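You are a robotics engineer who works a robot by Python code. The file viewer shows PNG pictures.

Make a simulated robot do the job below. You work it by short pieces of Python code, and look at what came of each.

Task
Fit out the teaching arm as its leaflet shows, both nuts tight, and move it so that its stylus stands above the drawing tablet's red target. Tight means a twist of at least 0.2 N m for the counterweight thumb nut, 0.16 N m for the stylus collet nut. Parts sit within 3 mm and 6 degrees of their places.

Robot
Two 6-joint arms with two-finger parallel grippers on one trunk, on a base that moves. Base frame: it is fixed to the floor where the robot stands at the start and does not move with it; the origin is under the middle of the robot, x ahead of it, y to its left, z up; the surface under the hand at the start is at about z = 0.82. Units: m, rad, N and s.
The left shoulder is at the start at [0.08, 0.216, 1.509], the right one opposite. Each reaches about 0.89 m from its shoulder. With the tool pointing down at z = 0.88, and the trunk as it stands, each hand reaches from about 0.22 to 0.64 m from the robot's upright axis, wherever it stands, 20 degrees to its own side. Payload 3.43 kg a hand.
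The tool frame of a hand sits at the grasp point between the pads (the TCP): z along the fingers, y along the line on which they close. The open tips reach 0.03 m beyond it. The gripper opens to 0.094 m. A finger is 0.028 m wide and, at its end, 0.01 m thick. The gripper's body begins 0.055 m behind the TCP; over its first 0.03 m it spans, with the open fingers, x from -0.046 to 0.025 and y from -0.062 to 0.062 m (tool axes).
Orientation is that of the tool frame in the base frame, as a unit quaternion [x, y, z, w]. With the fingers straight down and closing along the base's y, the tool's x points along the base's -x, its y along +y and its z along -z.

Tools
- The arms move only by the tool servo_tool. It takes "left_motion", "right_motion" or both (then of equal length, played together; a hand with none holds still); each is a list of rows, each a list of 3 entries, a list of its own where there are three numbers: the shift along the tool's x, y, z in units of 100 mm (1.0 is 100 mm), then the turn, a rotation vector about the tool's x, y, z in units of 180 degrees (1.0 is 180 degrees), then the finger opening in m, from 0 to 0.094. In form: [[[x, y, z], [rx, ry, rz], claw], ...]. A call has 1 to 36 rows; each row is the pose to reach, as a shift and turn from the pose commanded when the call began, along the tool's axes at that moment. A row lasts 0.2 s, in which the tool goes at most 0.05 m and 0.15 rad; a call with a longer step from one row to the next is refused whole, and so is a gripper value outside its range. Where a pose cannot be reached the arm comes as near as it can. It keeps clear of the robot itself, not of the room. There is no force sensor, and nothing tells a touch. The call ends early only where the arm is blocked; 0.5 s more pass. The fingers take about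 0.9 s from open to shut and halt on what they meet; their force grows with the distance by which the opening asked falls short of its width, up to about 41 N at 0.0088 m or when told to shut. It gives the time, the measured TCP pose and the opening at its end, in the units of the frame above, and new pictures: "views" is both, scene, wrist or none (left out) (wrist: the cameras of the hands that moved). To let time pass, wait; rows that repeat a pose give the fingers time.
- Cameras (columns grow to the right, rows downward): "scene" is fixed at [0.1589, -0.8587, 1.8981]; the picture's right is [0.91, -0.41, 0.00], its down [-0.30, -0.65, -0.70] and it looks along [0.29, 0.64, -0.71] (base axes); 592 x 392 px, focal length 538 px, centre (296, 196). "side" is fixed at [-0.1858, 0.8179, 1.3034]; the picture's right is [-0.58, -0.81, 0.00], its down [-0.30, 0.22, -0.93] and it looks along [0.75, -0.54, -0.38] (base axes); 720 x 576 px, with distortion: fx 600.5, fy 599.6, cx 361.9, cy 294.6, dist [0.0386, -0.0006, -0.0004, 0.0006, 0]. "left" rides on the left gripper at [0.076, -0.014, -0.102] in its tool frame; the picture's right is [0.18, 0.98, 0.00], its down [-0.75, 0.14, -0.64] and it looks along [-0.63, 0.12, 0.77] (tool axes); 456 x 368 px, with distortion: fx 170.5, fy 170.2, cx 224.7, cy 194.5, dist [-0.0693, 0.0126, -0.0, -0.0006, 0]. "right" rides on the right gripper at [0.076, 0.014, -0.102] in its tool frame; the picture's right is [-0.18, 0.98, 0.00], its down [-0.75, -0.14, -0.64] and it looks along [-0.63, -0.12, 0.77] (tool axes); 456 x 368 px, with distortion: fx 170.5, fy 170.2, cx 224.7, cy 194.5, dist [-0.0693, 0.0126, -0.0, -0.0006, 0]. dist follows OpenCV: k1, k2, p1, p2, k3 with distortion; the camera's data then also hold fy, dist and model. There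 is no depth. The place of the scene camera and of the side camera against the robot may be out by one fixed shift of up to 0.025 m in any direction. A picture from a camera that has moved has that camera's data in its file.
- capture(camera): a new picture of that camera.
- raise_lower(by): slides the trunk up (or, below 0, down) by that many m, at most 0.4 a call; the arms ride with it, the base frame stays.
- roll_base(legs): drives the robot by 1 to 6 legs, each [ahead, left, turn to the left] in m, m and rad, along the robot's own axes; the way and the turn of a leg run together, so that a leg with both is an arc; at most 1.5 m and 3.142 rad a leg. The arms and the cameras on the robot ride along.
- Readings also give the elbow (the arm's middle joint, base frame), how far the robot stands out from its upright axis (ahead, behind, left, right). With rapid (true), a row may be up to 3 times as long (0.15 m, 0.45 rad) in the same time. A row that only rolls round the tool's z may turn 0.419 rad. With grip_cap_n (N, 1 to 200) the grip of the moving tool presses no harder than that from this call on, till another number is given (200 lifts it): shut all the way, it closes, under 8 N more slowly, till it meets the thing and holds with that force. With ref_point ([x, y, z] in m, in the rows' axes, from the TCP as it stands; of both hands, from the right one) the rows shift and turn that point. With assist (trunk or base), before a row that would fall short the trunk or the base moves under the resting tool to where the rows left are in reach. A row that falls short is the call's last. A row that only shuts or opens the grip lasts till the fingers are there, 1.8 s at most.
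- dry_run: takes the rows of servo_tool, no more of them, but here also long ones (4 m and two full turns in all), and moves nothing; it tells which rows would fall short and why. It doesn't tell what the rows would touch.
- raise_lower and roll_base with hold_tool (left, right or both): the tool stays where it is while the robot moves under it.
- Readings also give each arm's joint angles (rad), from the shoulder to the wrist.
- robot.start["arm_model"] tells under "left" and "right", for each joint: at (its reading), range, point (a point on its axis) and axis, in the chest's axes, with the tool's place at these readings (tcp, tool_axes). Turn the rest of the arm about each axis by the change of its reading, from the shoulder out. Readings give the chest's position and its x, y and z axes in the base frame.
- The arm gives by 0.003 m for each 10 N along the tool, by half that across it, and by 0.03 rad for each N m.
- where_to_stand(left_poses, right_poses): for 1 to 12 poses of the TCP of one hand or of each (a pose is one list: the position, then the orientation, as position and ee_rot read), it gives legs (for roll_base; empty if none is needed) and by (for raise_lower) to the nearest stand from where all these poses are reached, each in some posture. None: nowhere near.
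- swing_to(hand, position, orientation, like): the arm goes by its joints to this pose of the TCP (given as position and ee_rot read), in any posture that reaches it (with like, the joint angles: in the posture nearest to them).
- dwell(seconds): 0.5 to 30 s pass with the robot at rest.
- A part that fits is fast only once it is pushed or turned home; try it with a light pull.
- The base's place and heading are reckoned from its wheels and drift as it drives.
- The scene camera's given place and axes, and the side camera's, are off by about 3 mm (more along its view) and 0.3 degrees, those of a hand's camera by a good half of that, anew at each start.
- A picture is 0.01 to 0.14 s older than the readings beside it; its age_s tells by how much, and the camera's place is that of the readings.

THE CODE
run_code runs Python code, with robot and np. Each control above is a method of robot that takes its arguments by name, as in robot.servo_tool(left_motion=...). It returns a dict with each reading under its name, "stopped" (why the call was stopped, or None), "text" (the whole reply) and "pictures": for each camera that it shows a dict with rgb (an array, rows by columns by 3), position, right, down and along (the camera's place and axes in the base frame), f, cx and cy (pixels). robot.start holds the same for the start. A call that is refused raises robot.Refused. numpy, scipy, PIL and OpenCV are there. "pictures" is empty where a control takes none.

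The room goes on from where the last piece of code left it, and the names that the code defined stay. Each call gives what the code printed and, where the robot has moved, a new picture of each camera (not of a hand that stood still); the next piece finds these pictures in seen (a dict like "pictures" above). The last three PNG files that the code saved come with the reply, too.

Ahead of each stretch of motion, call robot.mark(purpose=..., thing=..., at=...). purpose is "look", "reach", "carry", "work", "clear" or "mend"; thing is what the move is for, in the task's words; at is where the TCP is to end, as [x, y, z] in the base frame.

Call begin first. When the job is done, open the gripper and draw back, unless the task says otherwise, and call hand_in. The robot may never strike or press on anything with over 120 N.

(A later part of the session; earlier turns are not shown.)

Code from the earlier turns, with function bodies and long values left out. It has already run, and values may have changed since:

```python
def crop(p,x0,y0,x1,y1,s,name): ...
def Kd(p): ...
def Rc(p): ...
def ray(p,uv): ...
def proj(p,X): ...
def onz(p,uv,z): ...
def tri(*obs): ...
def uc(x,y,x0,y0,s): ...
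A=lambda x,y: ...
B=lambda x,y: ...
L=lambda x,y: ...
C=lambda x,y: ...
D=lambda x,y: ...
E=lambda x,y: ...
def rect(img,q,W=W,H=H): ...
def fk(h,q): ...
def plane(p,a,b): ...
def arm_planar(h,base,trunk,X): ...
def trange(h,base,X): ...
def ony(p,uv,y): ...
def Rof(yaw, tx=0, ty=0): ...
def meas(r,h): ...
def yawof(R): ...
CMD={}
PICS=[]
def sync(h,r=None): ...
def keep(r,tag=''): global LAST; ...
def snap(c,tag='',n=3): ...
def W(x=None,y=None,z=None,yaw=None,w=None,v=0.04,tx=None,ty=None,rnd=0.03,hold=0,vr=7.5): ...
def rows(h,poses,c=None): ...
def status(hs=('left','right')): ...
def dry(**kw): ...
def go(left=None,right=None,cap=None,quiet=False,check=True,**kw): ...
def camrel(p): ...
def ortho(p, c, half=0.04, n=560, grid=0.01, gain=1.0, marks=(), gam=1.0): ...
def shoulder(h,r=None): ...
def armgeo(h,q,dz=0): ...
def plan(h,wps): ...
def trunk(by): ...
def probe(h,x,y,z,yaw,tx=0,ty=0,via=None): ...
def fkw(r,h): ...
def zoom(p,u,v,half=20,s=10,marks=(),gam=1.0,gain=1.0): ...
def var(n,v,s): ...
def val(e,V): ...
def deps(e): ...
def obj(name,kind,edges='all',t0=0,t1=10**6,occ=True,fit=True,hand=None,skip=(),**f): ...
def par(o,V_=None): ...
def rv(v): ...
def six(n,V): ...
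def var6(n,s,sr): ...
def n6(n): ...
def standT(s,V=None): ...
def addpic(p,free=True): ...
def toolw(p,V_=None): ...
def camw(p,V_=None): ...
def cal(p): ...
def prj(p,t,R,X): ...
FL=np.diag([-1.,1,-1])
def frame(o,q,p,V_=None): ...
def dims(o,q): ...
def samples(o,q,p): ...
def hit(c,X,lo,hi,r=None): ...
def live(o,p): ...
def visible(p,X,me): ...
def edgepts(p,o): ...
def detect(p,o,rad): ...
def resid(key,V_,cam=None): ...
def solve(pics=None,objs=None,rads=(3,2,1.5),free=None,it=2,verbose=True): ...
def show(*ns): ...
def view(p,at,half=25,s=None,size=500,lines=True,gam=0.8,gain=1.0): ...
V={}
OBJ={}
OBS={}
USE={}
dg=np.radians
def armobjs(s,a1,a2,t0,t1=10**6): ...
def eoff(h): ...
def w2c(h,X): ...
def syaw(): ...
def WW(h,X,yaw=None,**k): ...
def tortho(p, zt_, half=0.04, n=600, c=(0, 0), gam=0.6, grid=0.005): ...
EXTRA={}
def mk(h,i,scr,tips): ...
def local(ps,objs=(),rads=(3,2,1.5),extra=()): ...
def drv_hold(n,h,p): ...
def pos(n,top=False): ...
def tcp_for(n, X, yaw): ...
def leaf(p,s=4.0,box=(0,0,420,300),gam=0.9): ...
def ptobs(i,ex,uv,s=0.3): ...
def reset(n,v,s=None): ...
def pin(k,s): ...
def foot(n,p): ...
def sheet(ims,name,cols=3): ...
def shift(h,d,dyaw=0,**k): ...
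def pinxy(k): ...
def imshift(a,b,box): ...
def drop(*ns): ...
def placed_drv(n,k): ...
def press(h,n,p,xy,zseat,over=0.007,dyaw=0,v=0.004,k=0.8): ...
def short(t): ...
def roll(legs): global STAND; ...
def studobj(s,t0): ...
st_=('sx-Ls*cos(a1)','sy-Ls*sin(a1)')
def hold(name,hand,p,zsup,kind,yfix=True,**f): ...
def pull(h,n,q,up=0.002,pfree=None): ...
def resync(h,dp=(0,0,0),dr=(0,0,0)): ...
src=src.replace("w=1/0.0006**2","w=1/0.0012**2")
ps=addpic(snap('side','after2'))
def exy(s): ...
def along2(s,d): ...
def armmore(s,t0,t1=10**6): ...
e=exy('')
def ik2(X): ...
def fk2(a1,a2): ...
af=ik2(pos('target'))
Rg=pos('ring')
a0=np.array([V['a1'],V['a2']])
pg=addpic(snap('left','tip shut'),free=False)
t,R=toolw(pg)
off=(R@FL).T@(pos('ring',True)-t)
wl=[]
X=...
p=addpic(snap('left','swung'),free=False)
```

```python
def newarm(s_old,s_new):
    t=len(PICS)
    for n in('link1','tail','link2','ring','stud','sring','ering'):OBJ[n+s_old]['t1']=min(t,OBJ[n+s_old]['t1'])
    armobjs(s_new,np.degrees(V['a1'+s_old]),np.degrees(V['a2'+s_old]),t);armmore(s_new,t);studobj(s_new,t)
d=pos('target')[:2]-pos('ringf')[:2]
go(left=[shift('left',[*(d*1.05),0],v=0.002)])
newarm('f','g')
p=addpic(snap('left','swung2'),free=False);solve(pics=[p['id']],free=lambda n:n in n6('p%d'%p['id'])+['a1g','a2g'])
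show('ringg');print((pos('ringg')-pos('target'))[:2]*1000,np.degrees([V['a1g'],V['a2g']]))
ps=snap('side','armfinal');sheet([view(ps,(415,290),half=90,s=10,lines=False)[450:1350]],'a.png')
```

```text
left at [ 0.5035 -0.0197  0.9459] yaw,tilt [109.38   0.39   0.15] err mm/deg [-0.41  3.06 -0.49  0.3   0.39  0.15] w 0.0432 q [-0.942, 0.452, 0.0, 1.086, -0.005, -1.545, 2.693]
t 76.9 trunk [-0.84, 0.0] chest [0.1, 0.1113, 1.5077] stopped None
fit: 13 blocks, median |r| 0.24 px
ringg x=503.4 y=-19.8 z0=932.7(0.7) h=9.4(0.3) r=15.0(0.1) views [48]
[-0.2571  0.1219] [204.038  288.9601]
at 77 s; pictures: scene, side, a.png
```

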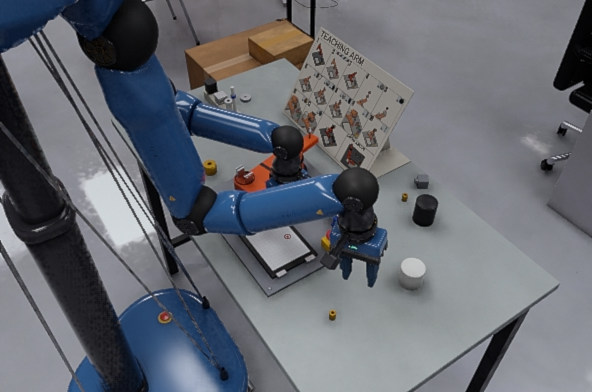

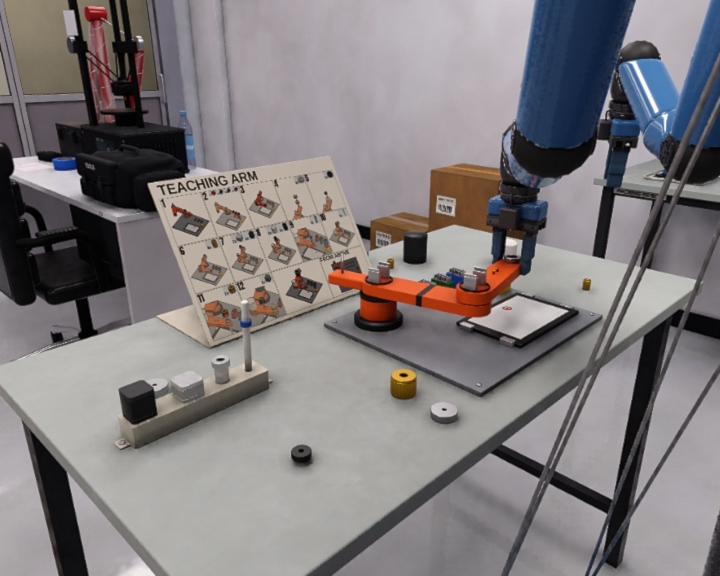

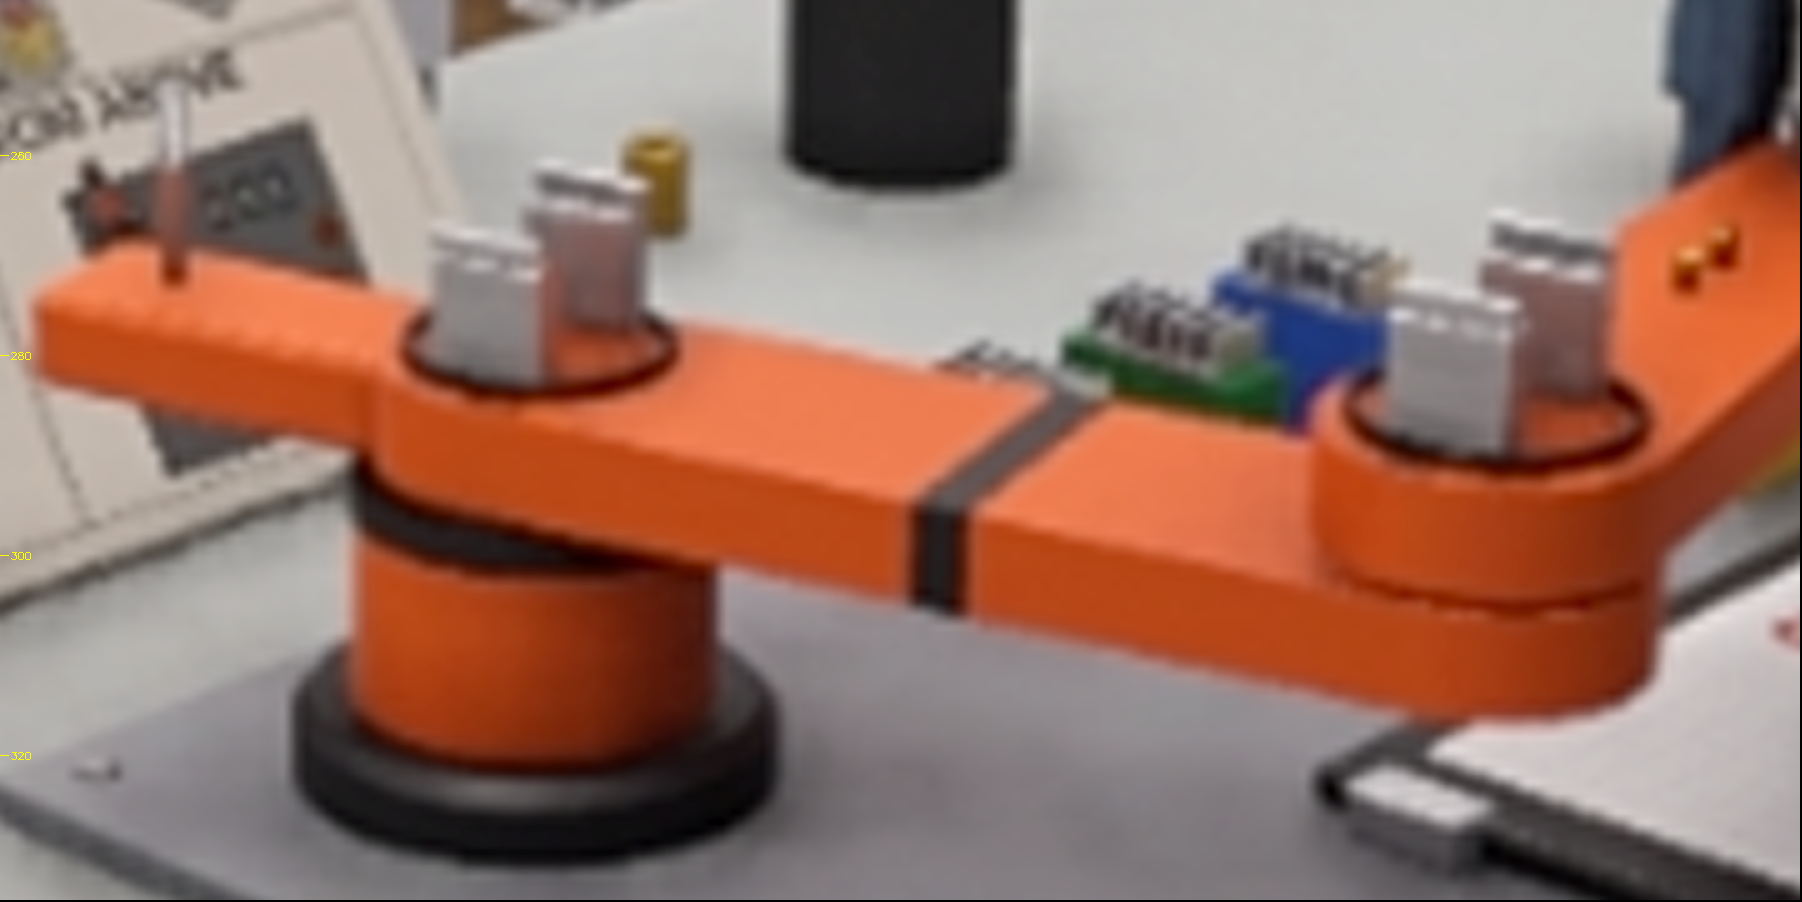

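```python
robot.mark(purpose='clear',thing='tip of the teaching arm',at=[0.503,-0.02,1.005])
go(left=[W(w=0.058)],quiet=True,cap=200)
newarm('g','h')
X=pos('w1');robot.mark(purpose='reach',thing='first counterweight',at=[X[0],X[1],0.852])
go(left=[W(z=1.005,v=0.025,rnd=0.02),W(0.36,0.22,1.0,70,rnd=0.06),WW('left',[X[0],X[1],0.93],50,rnd=0.03),WW('left',[X[0],X[1],0.875],50,w=0.054,v=0.025)])
var('whr',0.003,0.001)
obj('w1h','cyl',edges='t',occ=False,x='w1_x',y='w1_y',z0='zt+wh',h=0,r='whr',skip={0,1})
p=addpic(snap('left','w1 hover'));local([p]);ps=addpic(snap('side','arm set'))
keep_={'ringh','studh','sringh','eringh','flange','paper','target','ybox','capP','w1','cnut','thumb','rack','bmot','smot','wcov','bcov'}
sheet([view(p,'w1',half=50,s=8),view(ps,(430,330),half=110,s=4)],'a.png')
print([k for k in OBJ if k.endswith('h')],'ringh' in V,'studh' in V)
```

```text
left at [0.3218 0.313  0.8745] yaw,tilt [50.31  0.31  0.15] err mm/deg [0.04 1.58 0.12 0.26 0.31 0.15] w 0.054 q [-0.293, -0.459, 0.0, 1.868, -0.003, -1.412, 1.011]
t 81.6 trunk [-0.84, 0.0] chest [0.0995, 0.1101, 1.5093] stopped None
fit: 3 blocks, median |r| 0.29 px
['colh', 'link1h', 'tailh', 'link2h', 'ringh', 'sringh', 'eringh', 'studh', 'w1h'] True True
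at 82 s; pictures: scene, left, side, a.png
```

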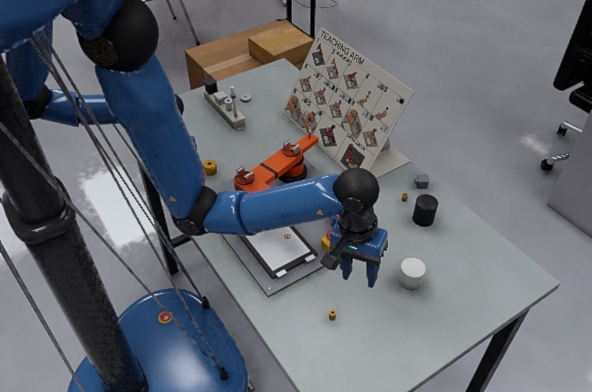

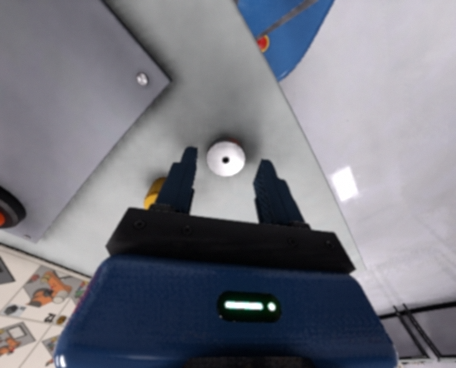

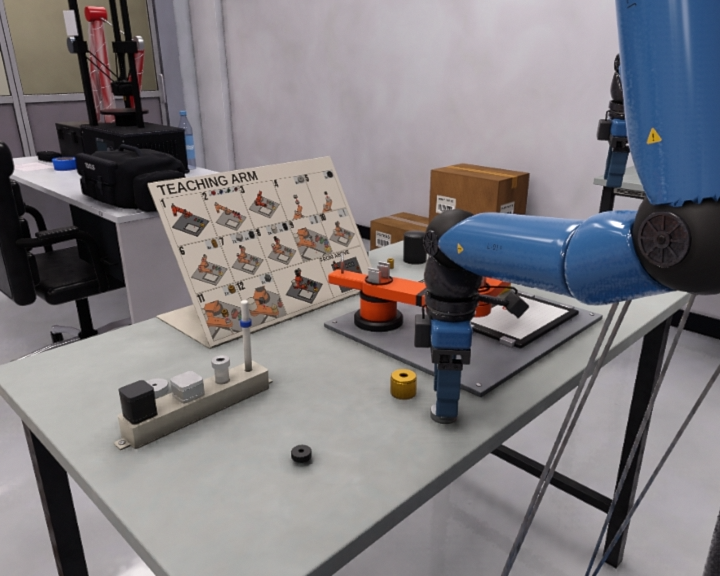

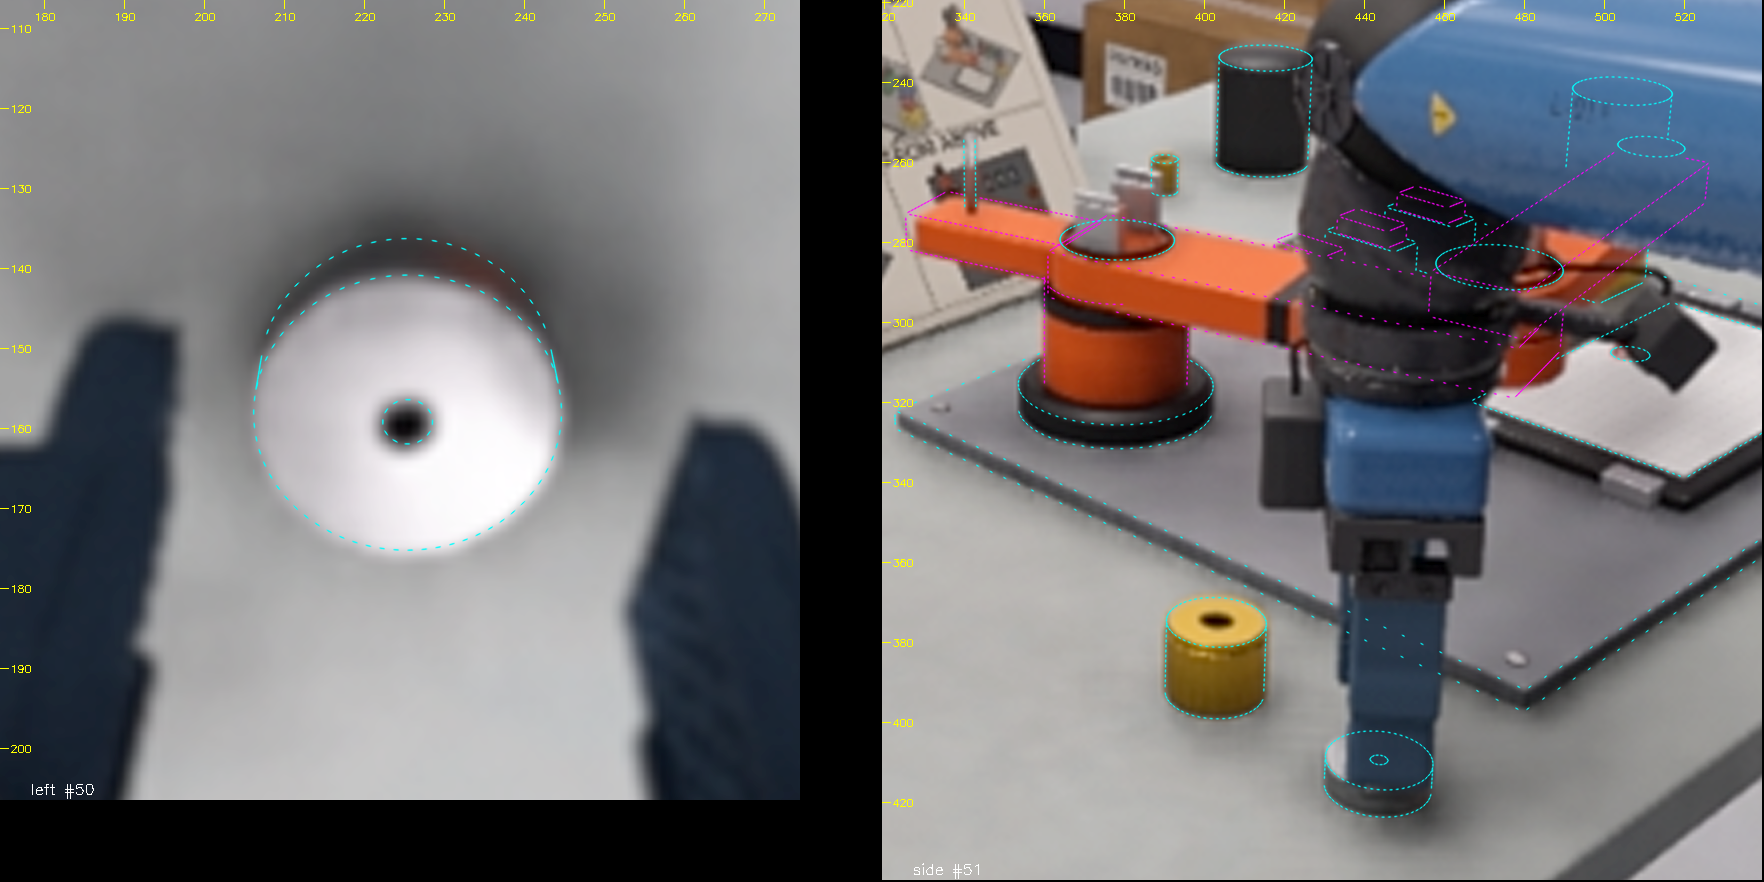

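```python
def only(p,names):
    p['only']=set(names)
    for k in [k for k in OBS if k[0]==p['id'] and k[1] not in names]:del OBS[k]
src=src.replace("or p['id'] in o['skip']:return","or p['id'] in o['skip'] or ('only' in p and o['name'] not in p['only']):return");exec(src);open('fitlib.py','w').write(src)
only(ps,['flange','sringh','studh','cnut','thumb','bmot','smot','colh','sty','bcov','w2'])
resync('left',(0,0.001,0),(0.2,0.25,0.12))
X=pos('w1')
go(left=[WW('left',[X[0],X[1],0.8525],50,v=0.01)],quiet=True)
go(left=[W(w=0)])
def disc_hold(n,p):
    drop(n,n+'h') if n+'h' in OBJ else drop(n)
    OBJ[n]['t1']=p['id']
    if n+'h' in OBJ:OBJ[n+'h']['t1']=p['id']
    hold(n+'H','left',p,'zt','cyl',r='wr',h='wh',edges='t',yfix=False)
    obj(n+'Hh','cyl',edges='t',hand='left',occ=False,t0=p['id'],x=n+'H_x',y=n+'H_y',z0=n+'H_z0+wh',h=0,r='whr')
    local([p],[n+'H']);show(n+'H')
MINPX=5.5
p0=addpic(snap('left','w1 shut'),free=False);disc_hold('w1',p0)
St=pos('studh',True);print(St)
X=tcp_for('w1H',St+[0,0,0.04],60)
robot.mark(purpose='carry',thing='first counterweight',at=[X[0],X[1],0.943])
go(left=[W(z=0.95,v=0.03,rnd=0.05),W(0.47,0.30,1.02,55,rnd=0.08),WW('left',X,60,v=0.035)])
p=addpic(snap('left','w1 over stud'));solve(pics=[p['id']],free=lambda n:n in n6('p%d'%p['id'])+['a1h','a2h','w1H_x','w1H_y'])
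show('w1H','studh');print(np.degrees([V['a1h'],V['a2h']]),foot('w1H',p))
sheet([view(p,(228,150),half=150,s=3),view(p,(228,150),half=40,s=11)],'a.png')
```

```text
left at [0.3226 0.3138 0.8522] yaw,tilt [49.8  -0.1  -0.05] err mm/deg [-0.13  0.86 -0.32 -0.26 -0.1  -0.05] w 0.0359 q [-0.279, -0.442, 0.0, 1.785, 0.003, -1.346, 0.988]
t 83.9 trunk [-0.84, 0.0] chest [0.0996, 0.11, 1.5093] stopped None
fit: 5 blocks, median |r| 0.23 px
w1H z0=-34.0(0.4) r=18.6(0.1) h=11.0(0.2) x=-0.3(0.3) y=0.3(0.1) views [52]
[0.6869 0.2364 0.9482]
left at [0.6867 0.2388 1.0238] yaw,tilt [59.75 -0.55 -0.19] err mm/deg [-0.23  1.13  1.51 -0.31 -0.55 -0.19] w 0.0359 q [-0.335, 0.581, 0.0, 1.112, 0.009, -1.688, 1.218]
t 87.4 trunk [-0.84, 0.0] chest [0.1001, 0.1099, 1.5093] stopped None
fit: 12 blocks, median |r| 0.25 px
w1H z0=-34.0(0.4) r=18.6(0.1) h=11.0(0.2) x=-0.3(0.1) y=0.3(0.1) views [52, 53]
studh x=686.7 y=236.8 z0=911.0(0.7) h=37.2(1.0) r=2.6(0.1) views [53]
[204.3649 288.9601] (array([0.6868, 0.2362, 0.9893]), np.float64(59.711655659920666))
at 87 s; pictures: scene, left, side, a.png
```

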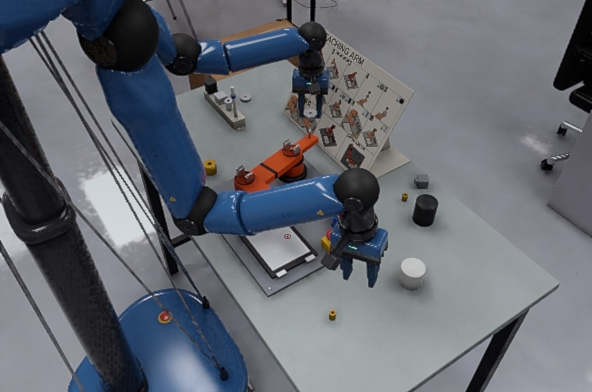

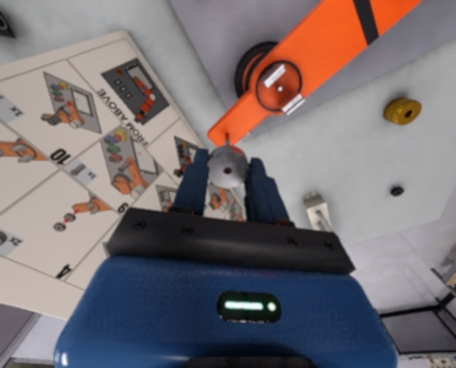

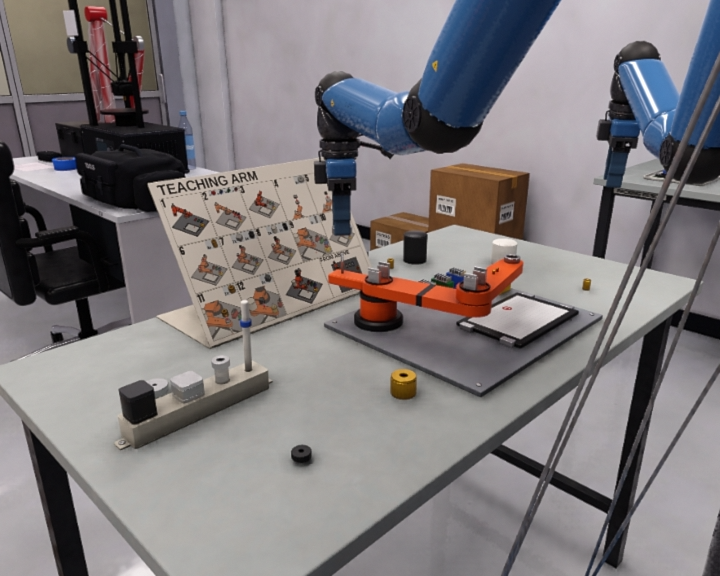

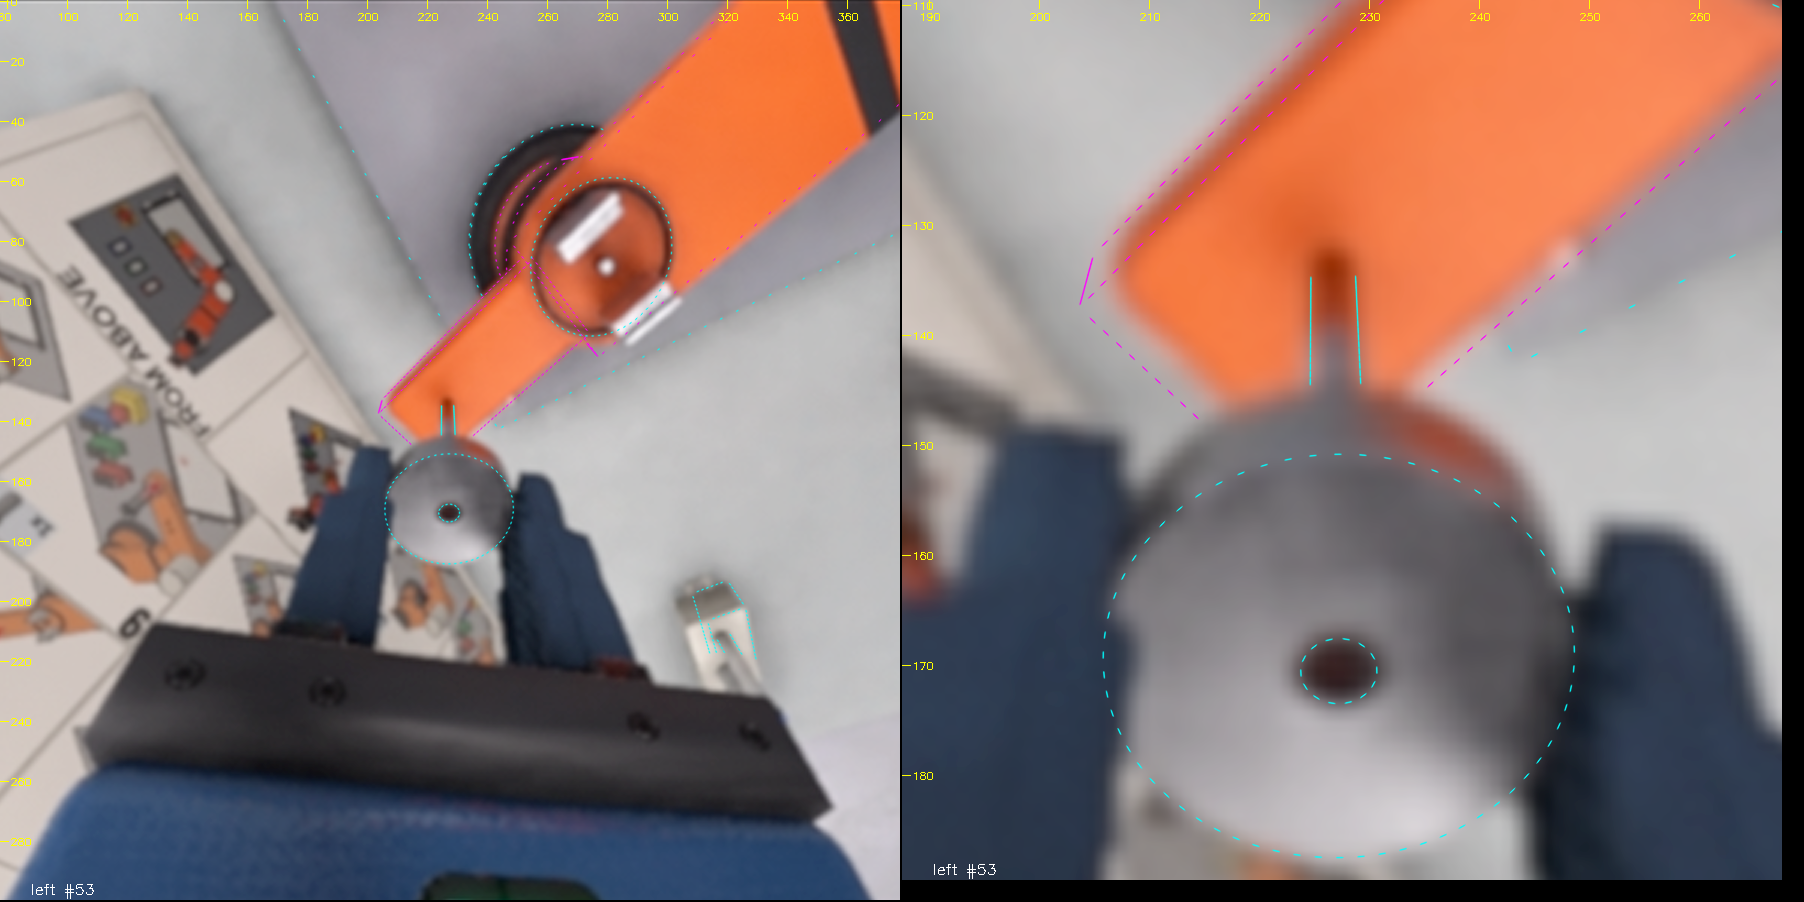

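```python
ps=addpic(snap('side','arm clear'));only(ps,['flange','sringh','eringh','ringh','studh','cnut','thumb','paper','target','ybox','capP','bcov','plate'])
# the rack's model was a poor fit: take it out of the fit
OBJ['rack']['fit']=False
for k in [k for k in OBS if k[1]=='rack']:del OBS[k]
reset('rack_h',0.03,0.0015)
var('tz',0.910,0.002);var('tw',0.032,0.003);var('tl',0.098,0.003)
def tailobj(s,t0,t1=10**6): obj('tail'+s,'box',edges='t',t0=t0,t1=t1,x='sx-(tl+0.03)/2*cos(a1%s)'%s,y='sy-(tl+0.03)/2*sin(a1%s)'%s,z0='tz-0.016',h=0.016,lx='tl-0.03',ly='tw',a='a1'+s)
OBJ['tailh']['fit']=False
for k in [k for k in EXTRA if k[0]=='pt' and k[2][0]==st_[0] and k[2][2]=='z1']: del EXTRA[k]
ptobs(1,st_+('tz',),np.array([406.7,269.3]),0.5)
sth=('sx-Ls*cos(a1h)','sy-Ls*sin(a1h)')
ptobs(53,sth+('tz',),np.array([226.6,134.3]),0.4);ptobs(53,('sx','sy','z1+shh'),np.array([279.6,88.4]),0.3)
ptobs(ps['id'],sth+('tz',),np.array([341.9,272.2]),0.4);ptobs(ps['id'],sth+('z1+studh',),np.array([341.8,252.9]),0.5)
solve(rads=(2,1.5,1.2));show('w1H','studh','tz','Ls','ringh','sx','sy','zt','p53');print(np.degrees([V['a1h'],V['a2h']]),foot('w1H',PICS[53]),(pos('ringh')-pos('target'))[:2]*1000)
print([(k[1],(f()).round(1)) for k,(f,d) in EXTRA.items() if k[0]=='pt' and k[1]>50])
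sheet([view(53,(255,110),half=50,s=9),view(ps,(350,262),half=45,s=10)],'a.png')
sheet([leaf(PICS[53],4,(150,0,430,310))],'b.png')
```

```text
fit: 397 blocks, median |r| 0.22 px
w1H z0=-34.1(0.7) r=18.6(0.0) h=11.5(0.1) x=-0.6(0.3) y=0.3(0.1) views [52, 53]
studh x=686.7 y=236.3 z0=910.9(0.6) h=37.7(0.7) r=2.6(0.1) views [51, 53, 54]
tz 911.08(0.79)
Ls 78.05(0.12)
ringh x=502.7 y=-19.2 z0=932.8(0.6) h=9.1(0.2) r=14.9(0.1) views [54]
sx 615.35(0.22)
sy 204.73(0.23)
zt 818.74(0.60)
p53 [ 0.19 -0.03 -0.31] [0.06 0.03 0.02] sd [0.3 0.3 0.4]
[203.8587 288.8696] (array([0.6867, 0.2359, 0.9892]), np.float64(59.69079347123696)) [-1.1235  0.9052]
[(53, array([ 0.1, -0.3])), (53, array([ 0.7, -0.6])), (54, array([-0.4, -0. ])), (54, array([-0.6,  0.4]))]
at 87 s; pictures: a.png, b.png
```

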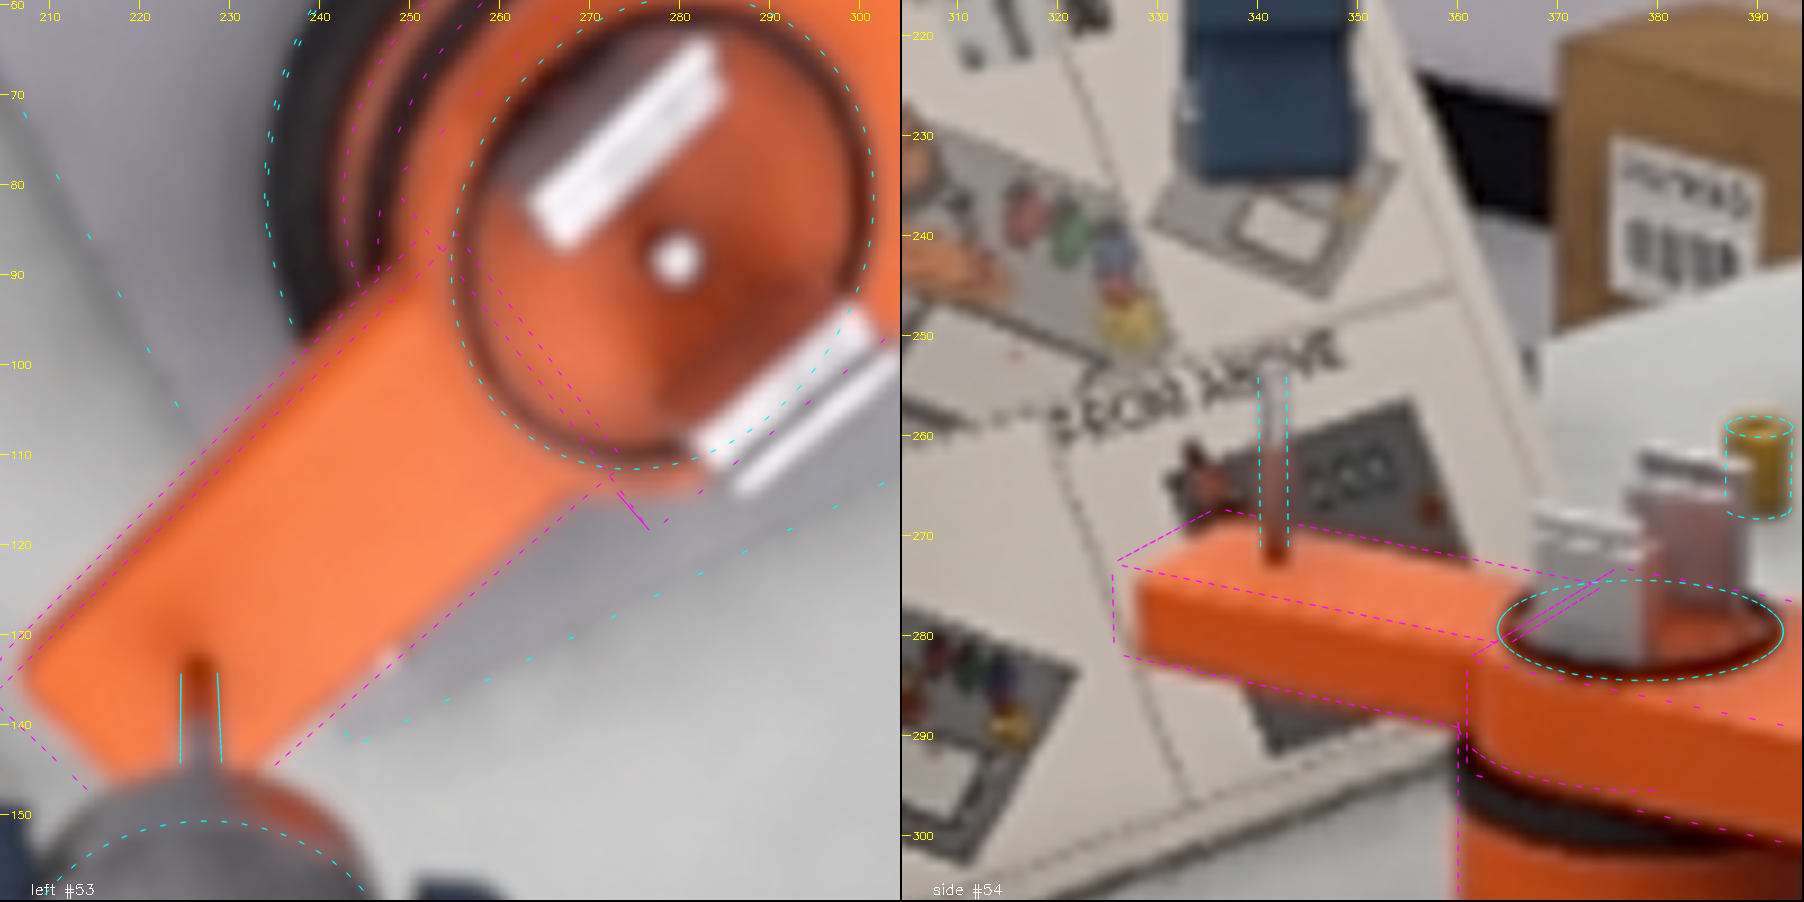

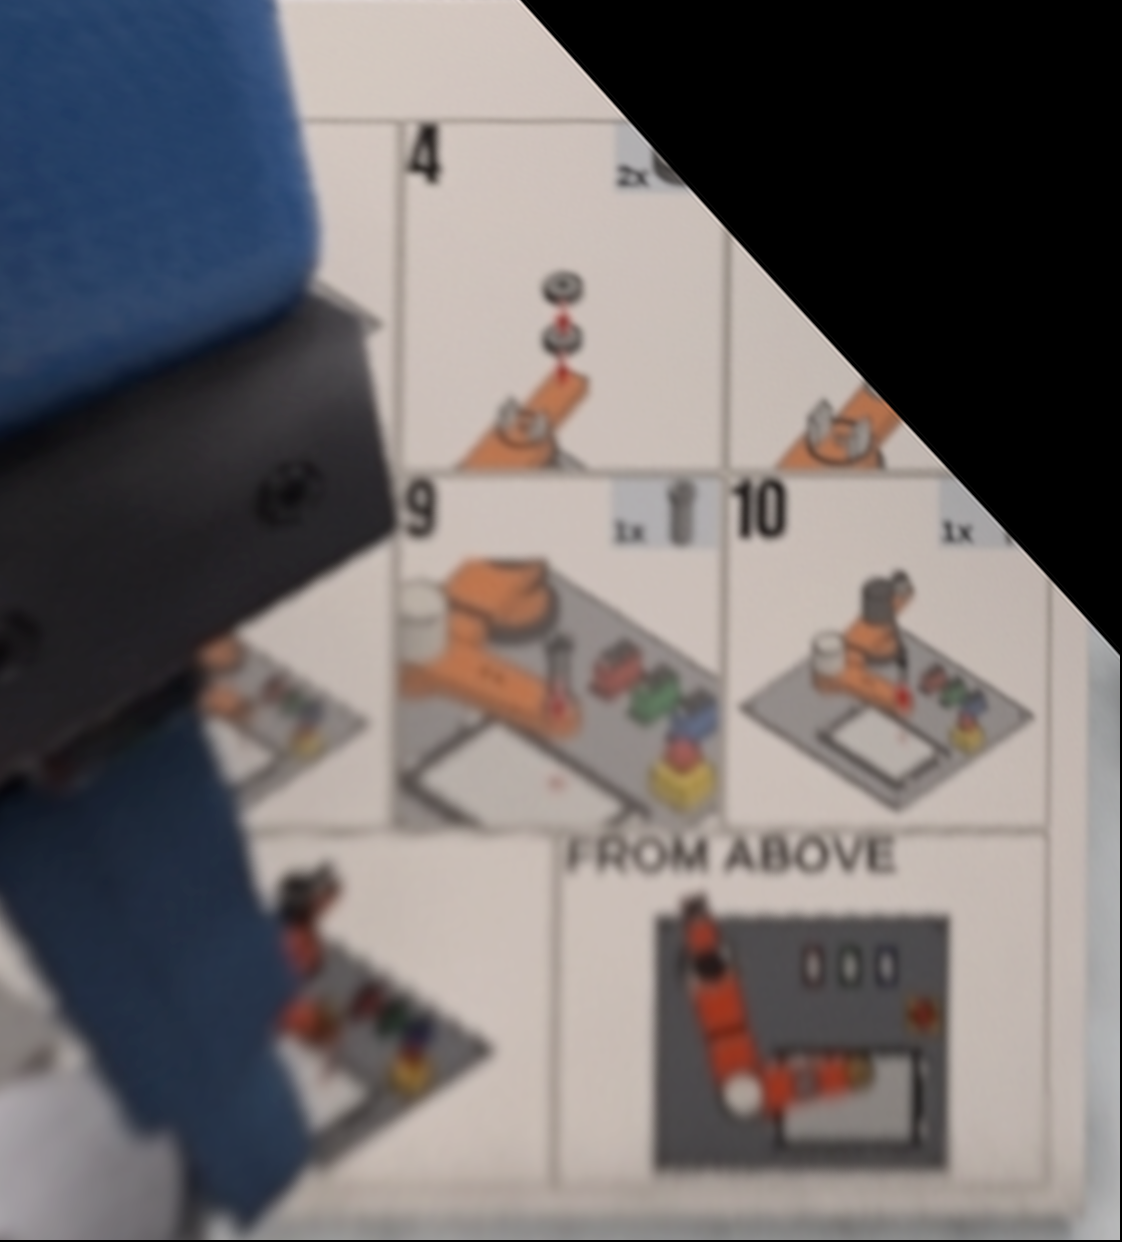

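```python
tailobj('h',OBJ['tailh']['t0']);OBJ['link1h']['f']['lx']='L1+0.03'
solve(objs=['tailh'],rads=(2.5,2,1.5),free=lambda n:n in('tw','tl','tz'));show('tw','tl','tz')
St=pos('studh',True);f,a=foot('w1H',PICS[53])
go(left=[shift('left',[*(St[:2]-f[:2]),St[2]+0.003-f[2]],v=0.012)])
p=addpic(snap('left','w1 near'));local([p]);f,a=foot('w1H',p);print(f,(St[:2]-f[:2])*1000)
sheet([view(p,(240,140),half=60,s=7),view(snap('side'),(342,252),half=30,s=14)],'a.png')
```

```text
fit: 1 blocks, median |r| 0.15 px
tw 33.54(0.33)
tl 98.56(0.40)
tz 910.80(0.41)
left at [0.6863 0.2393 0.9852] yaw,tilt [59.75 -0.55 -0.19] err mm/deg [-0.61  1.2   0.46 -0.31 -0.55 -0.19] w 0.0359 q [-0.335, 0.59, 0.0, 0.981, 0.009, -1.566, 1.215]
t 88.8 trunk [-0.84, 0.0] chest [0.0998, 0.11, 1.5093] stopped None
fit: 8 blocks, median |r| 0.23 px
[0.6867 0.2366 0.9519] [-0.0129 -0.2747]
at 89 s; pictures: scene, left, side, a.png
```

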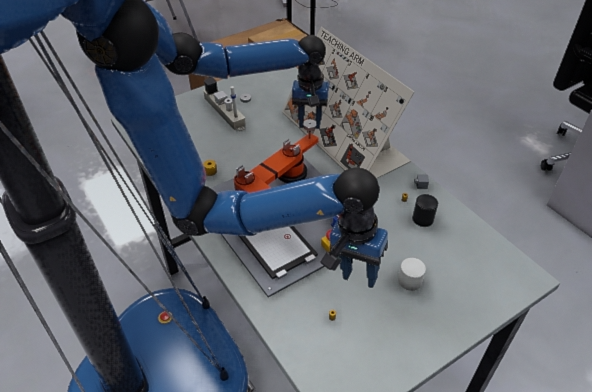

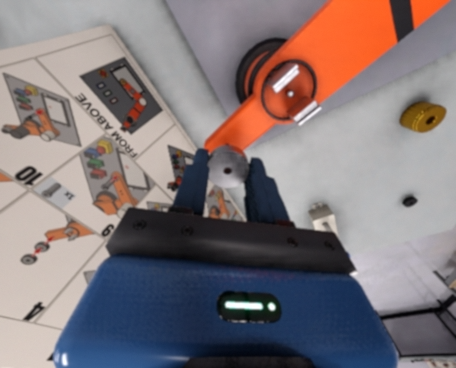

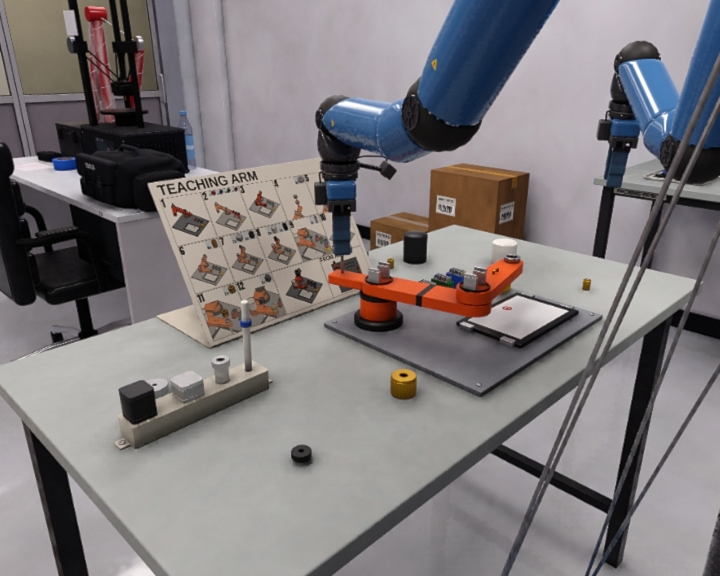

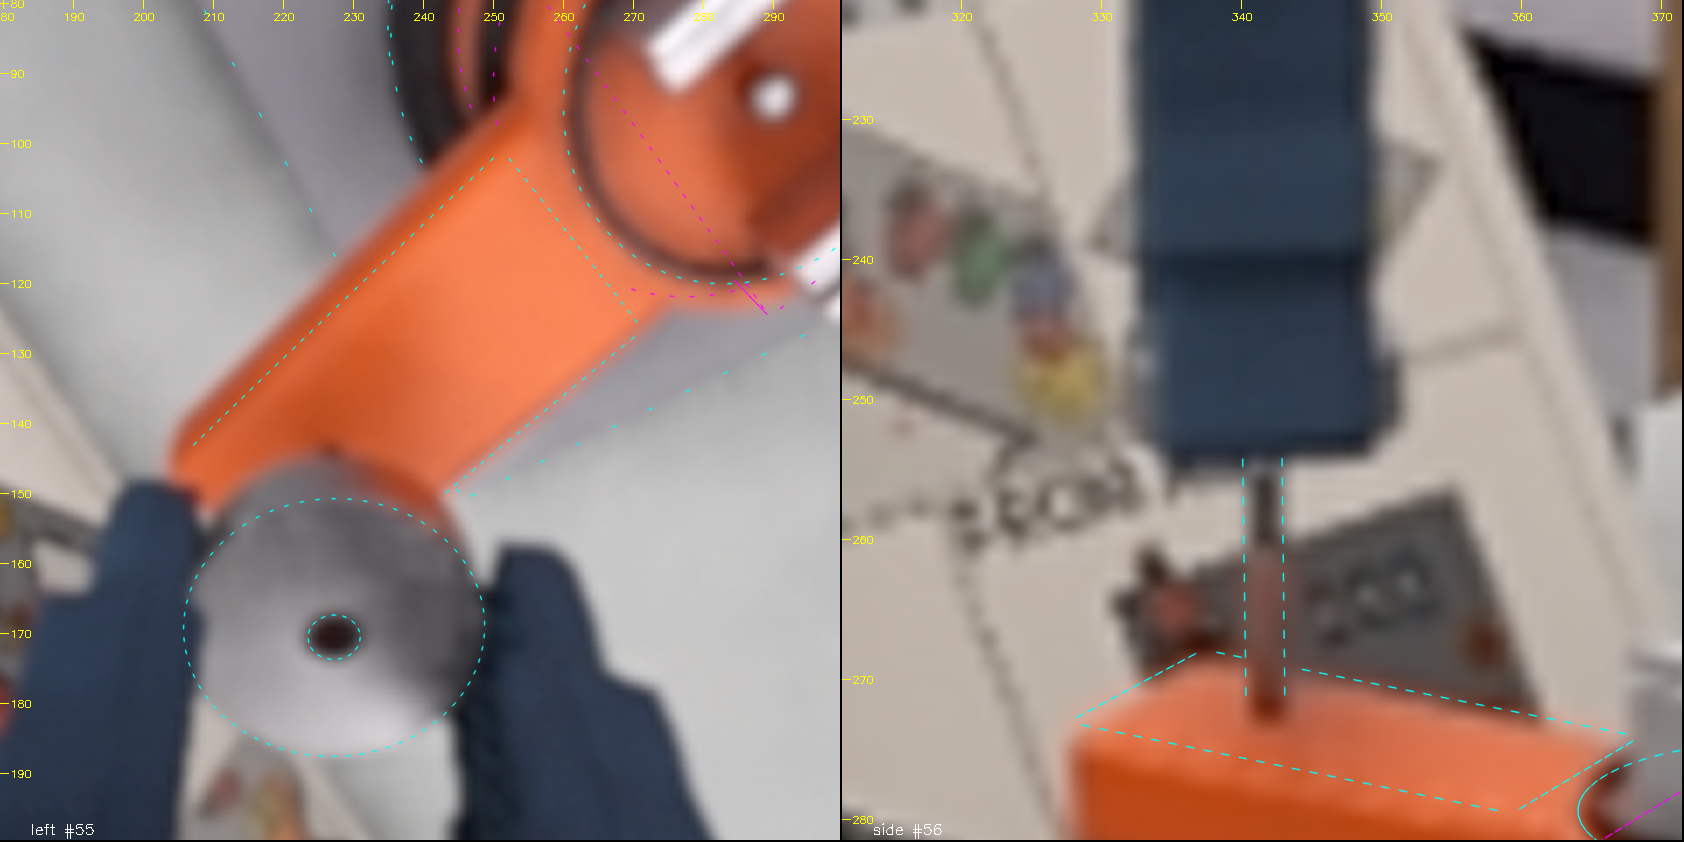

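```python
robot.mark(purpose='work',thing='first counterweight onto the stud',at=[0.687,0.236,0.945])
def enter(h,n,p,xy,z,v=0.003,k=0.7):
    f,a=foot(n,p);d=(np.array(xy)-f[:2])*k
    go(**{h:[shift(h,[*d,z-f[2]],v=v)]},quiet=True)
    q=addpic(snap(h,n+' enter'),free=False);local([q]);f,a=foot(n,q);print('entered foot',f,'off',(np.array(xy)-f[:2])*1000,'lag mm %.1f'%((f[2]-z)*1000));return q,f[2]-z
q,lag=enter('left','w1H',p,St[:2],St[2]-0.008)
if lag<0.0015:
    q=press('left','w1H',q,St[:2],V['tz'],over=0.004,v=0.008,k=0)
sheet([view(q,(240,140),half=60,s=7),view(snap('side'),(342,262),half=30,s=14)],'a.png')
```

```text
fit: 8 blocks, median |r| 0.28 px
entered foot [0.6872 0.2363 0.94  ] off [-0.5183  0.0128] lag mm -0.6
left at [0.6872 0.2376 0.9431] yaw,tilt [59.84 -0.41  0.03] err mm/deg [ 0.29 -0.31  2.85 -0.21 -0.41  0.03] w 0.0348 q [-0.333, 0.644, 0.0, 0.75, 0.01, -1.395, 1.218]
t 92.1 trunk [-0.84, 0.0] chest [0.0968, 0.1098, 1.5071] stopped None
fit: 9 blocks, median |r| 0.39 px
pressed foot [0.6873 0.2365 0.91  ] 60.0 off [-0.5578 -0.2355] above seat -0.8
at 92 s; pictures: scene, left, side, a.png
```

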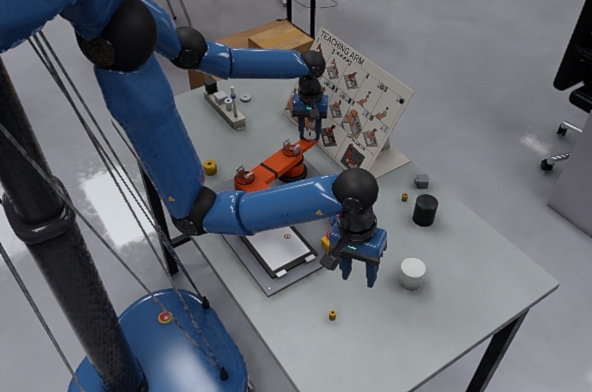

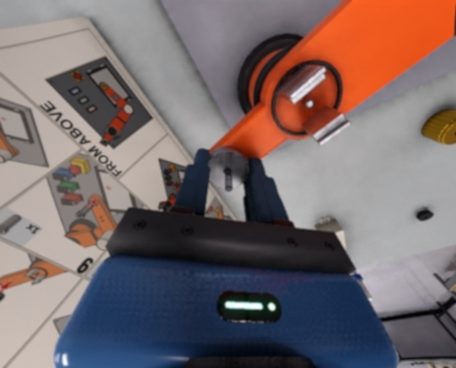

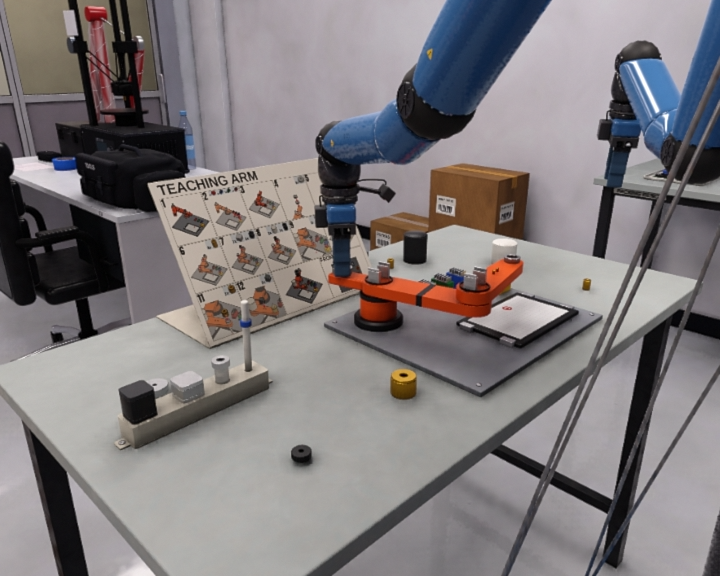

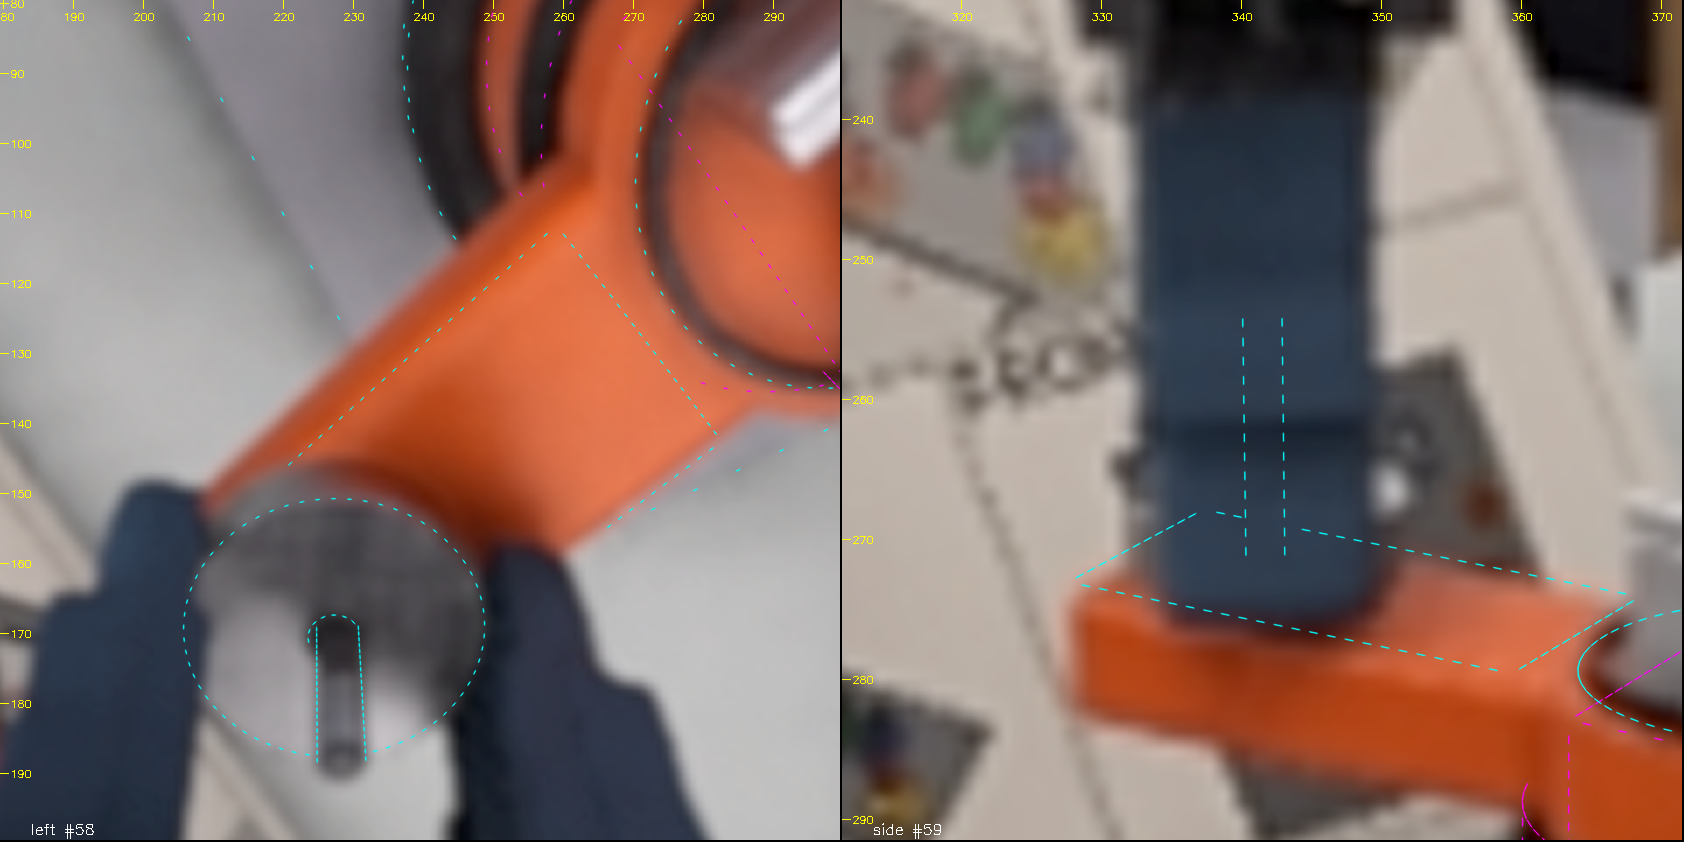

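```python
drop('w1H','w1Hh');reset('tz',0.9093,0.0005)
robot.mark(purpose='clear',thing='first counterweight',at=[0.687,0.236,1.0])
go(left=[W(w=0.054,z=CMD['left'][2]+0.003)],quiet=True)
obj('w1P','cyl',edges='t',t0=len(PICS),x=sth[0],y=sth[1],z0='tz',h='wh',r='wr')
X=pos('w2');print(X);robot.mark(purpose='reach',thing='second counterweight',at=[X[0],X[1],0.8525])
go(left=[W(z=1.0,v=0.025,rnd=0.015),WW('left',[X[0],X[1],0.985],10)],quiet=True)
trunk(-0.10)
obj('w2h','cyl',edges='t',occ=False,x='w2_x',y='w2_y',z0='zt+wh',h=0,r='whr',skip={0,1})
p=addpic(snap('left','w2 hover'));local([p],['w2']);show('w2')
sheet([view(p,(228,130),half=130,s=4),view(snap('side'),(342,262),half=30,s=14)],'a.png')
```

```text
[0.6269 0.6163 0.8187]
left at [0.6276 0.6174 0.8839] yaw,tilt [ 9.76 -0.22 -0.13] err mm/deg [ 1.25  0.11 -0.01 -0.29 -0.22 -0.13] w 0.0538 q [0.368, 0.627, 0.0, 0.908, 0.003, -1.534, -0.356]
right at [ 0.5186 -0.3293  0.9699] yaw,tilt [39.92 -4.04 -5.  ] err mm/deg [-1.4   0.7   1.9  -0.08 -0.19 -0.07] w 0.0405 q [0.822, 0.093, 0.0, 1.981, -0.003, -1.963, -1.361]
t 97.7 trunk [-0.74, 0.1] chest [0.0993, 0.1102, 1.4098] stopped None
fit: 10 blocks, median |r| 0.29 px
w2 x=627.1(0.1) y=615.9(0.1) z0=818.7(0.6) h=11.5(0.1) r=18.6(0.0) views [2, 7, 0, 1, 51, 60]
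at 98 s; pictures: scene, right, left, side, a.png
```

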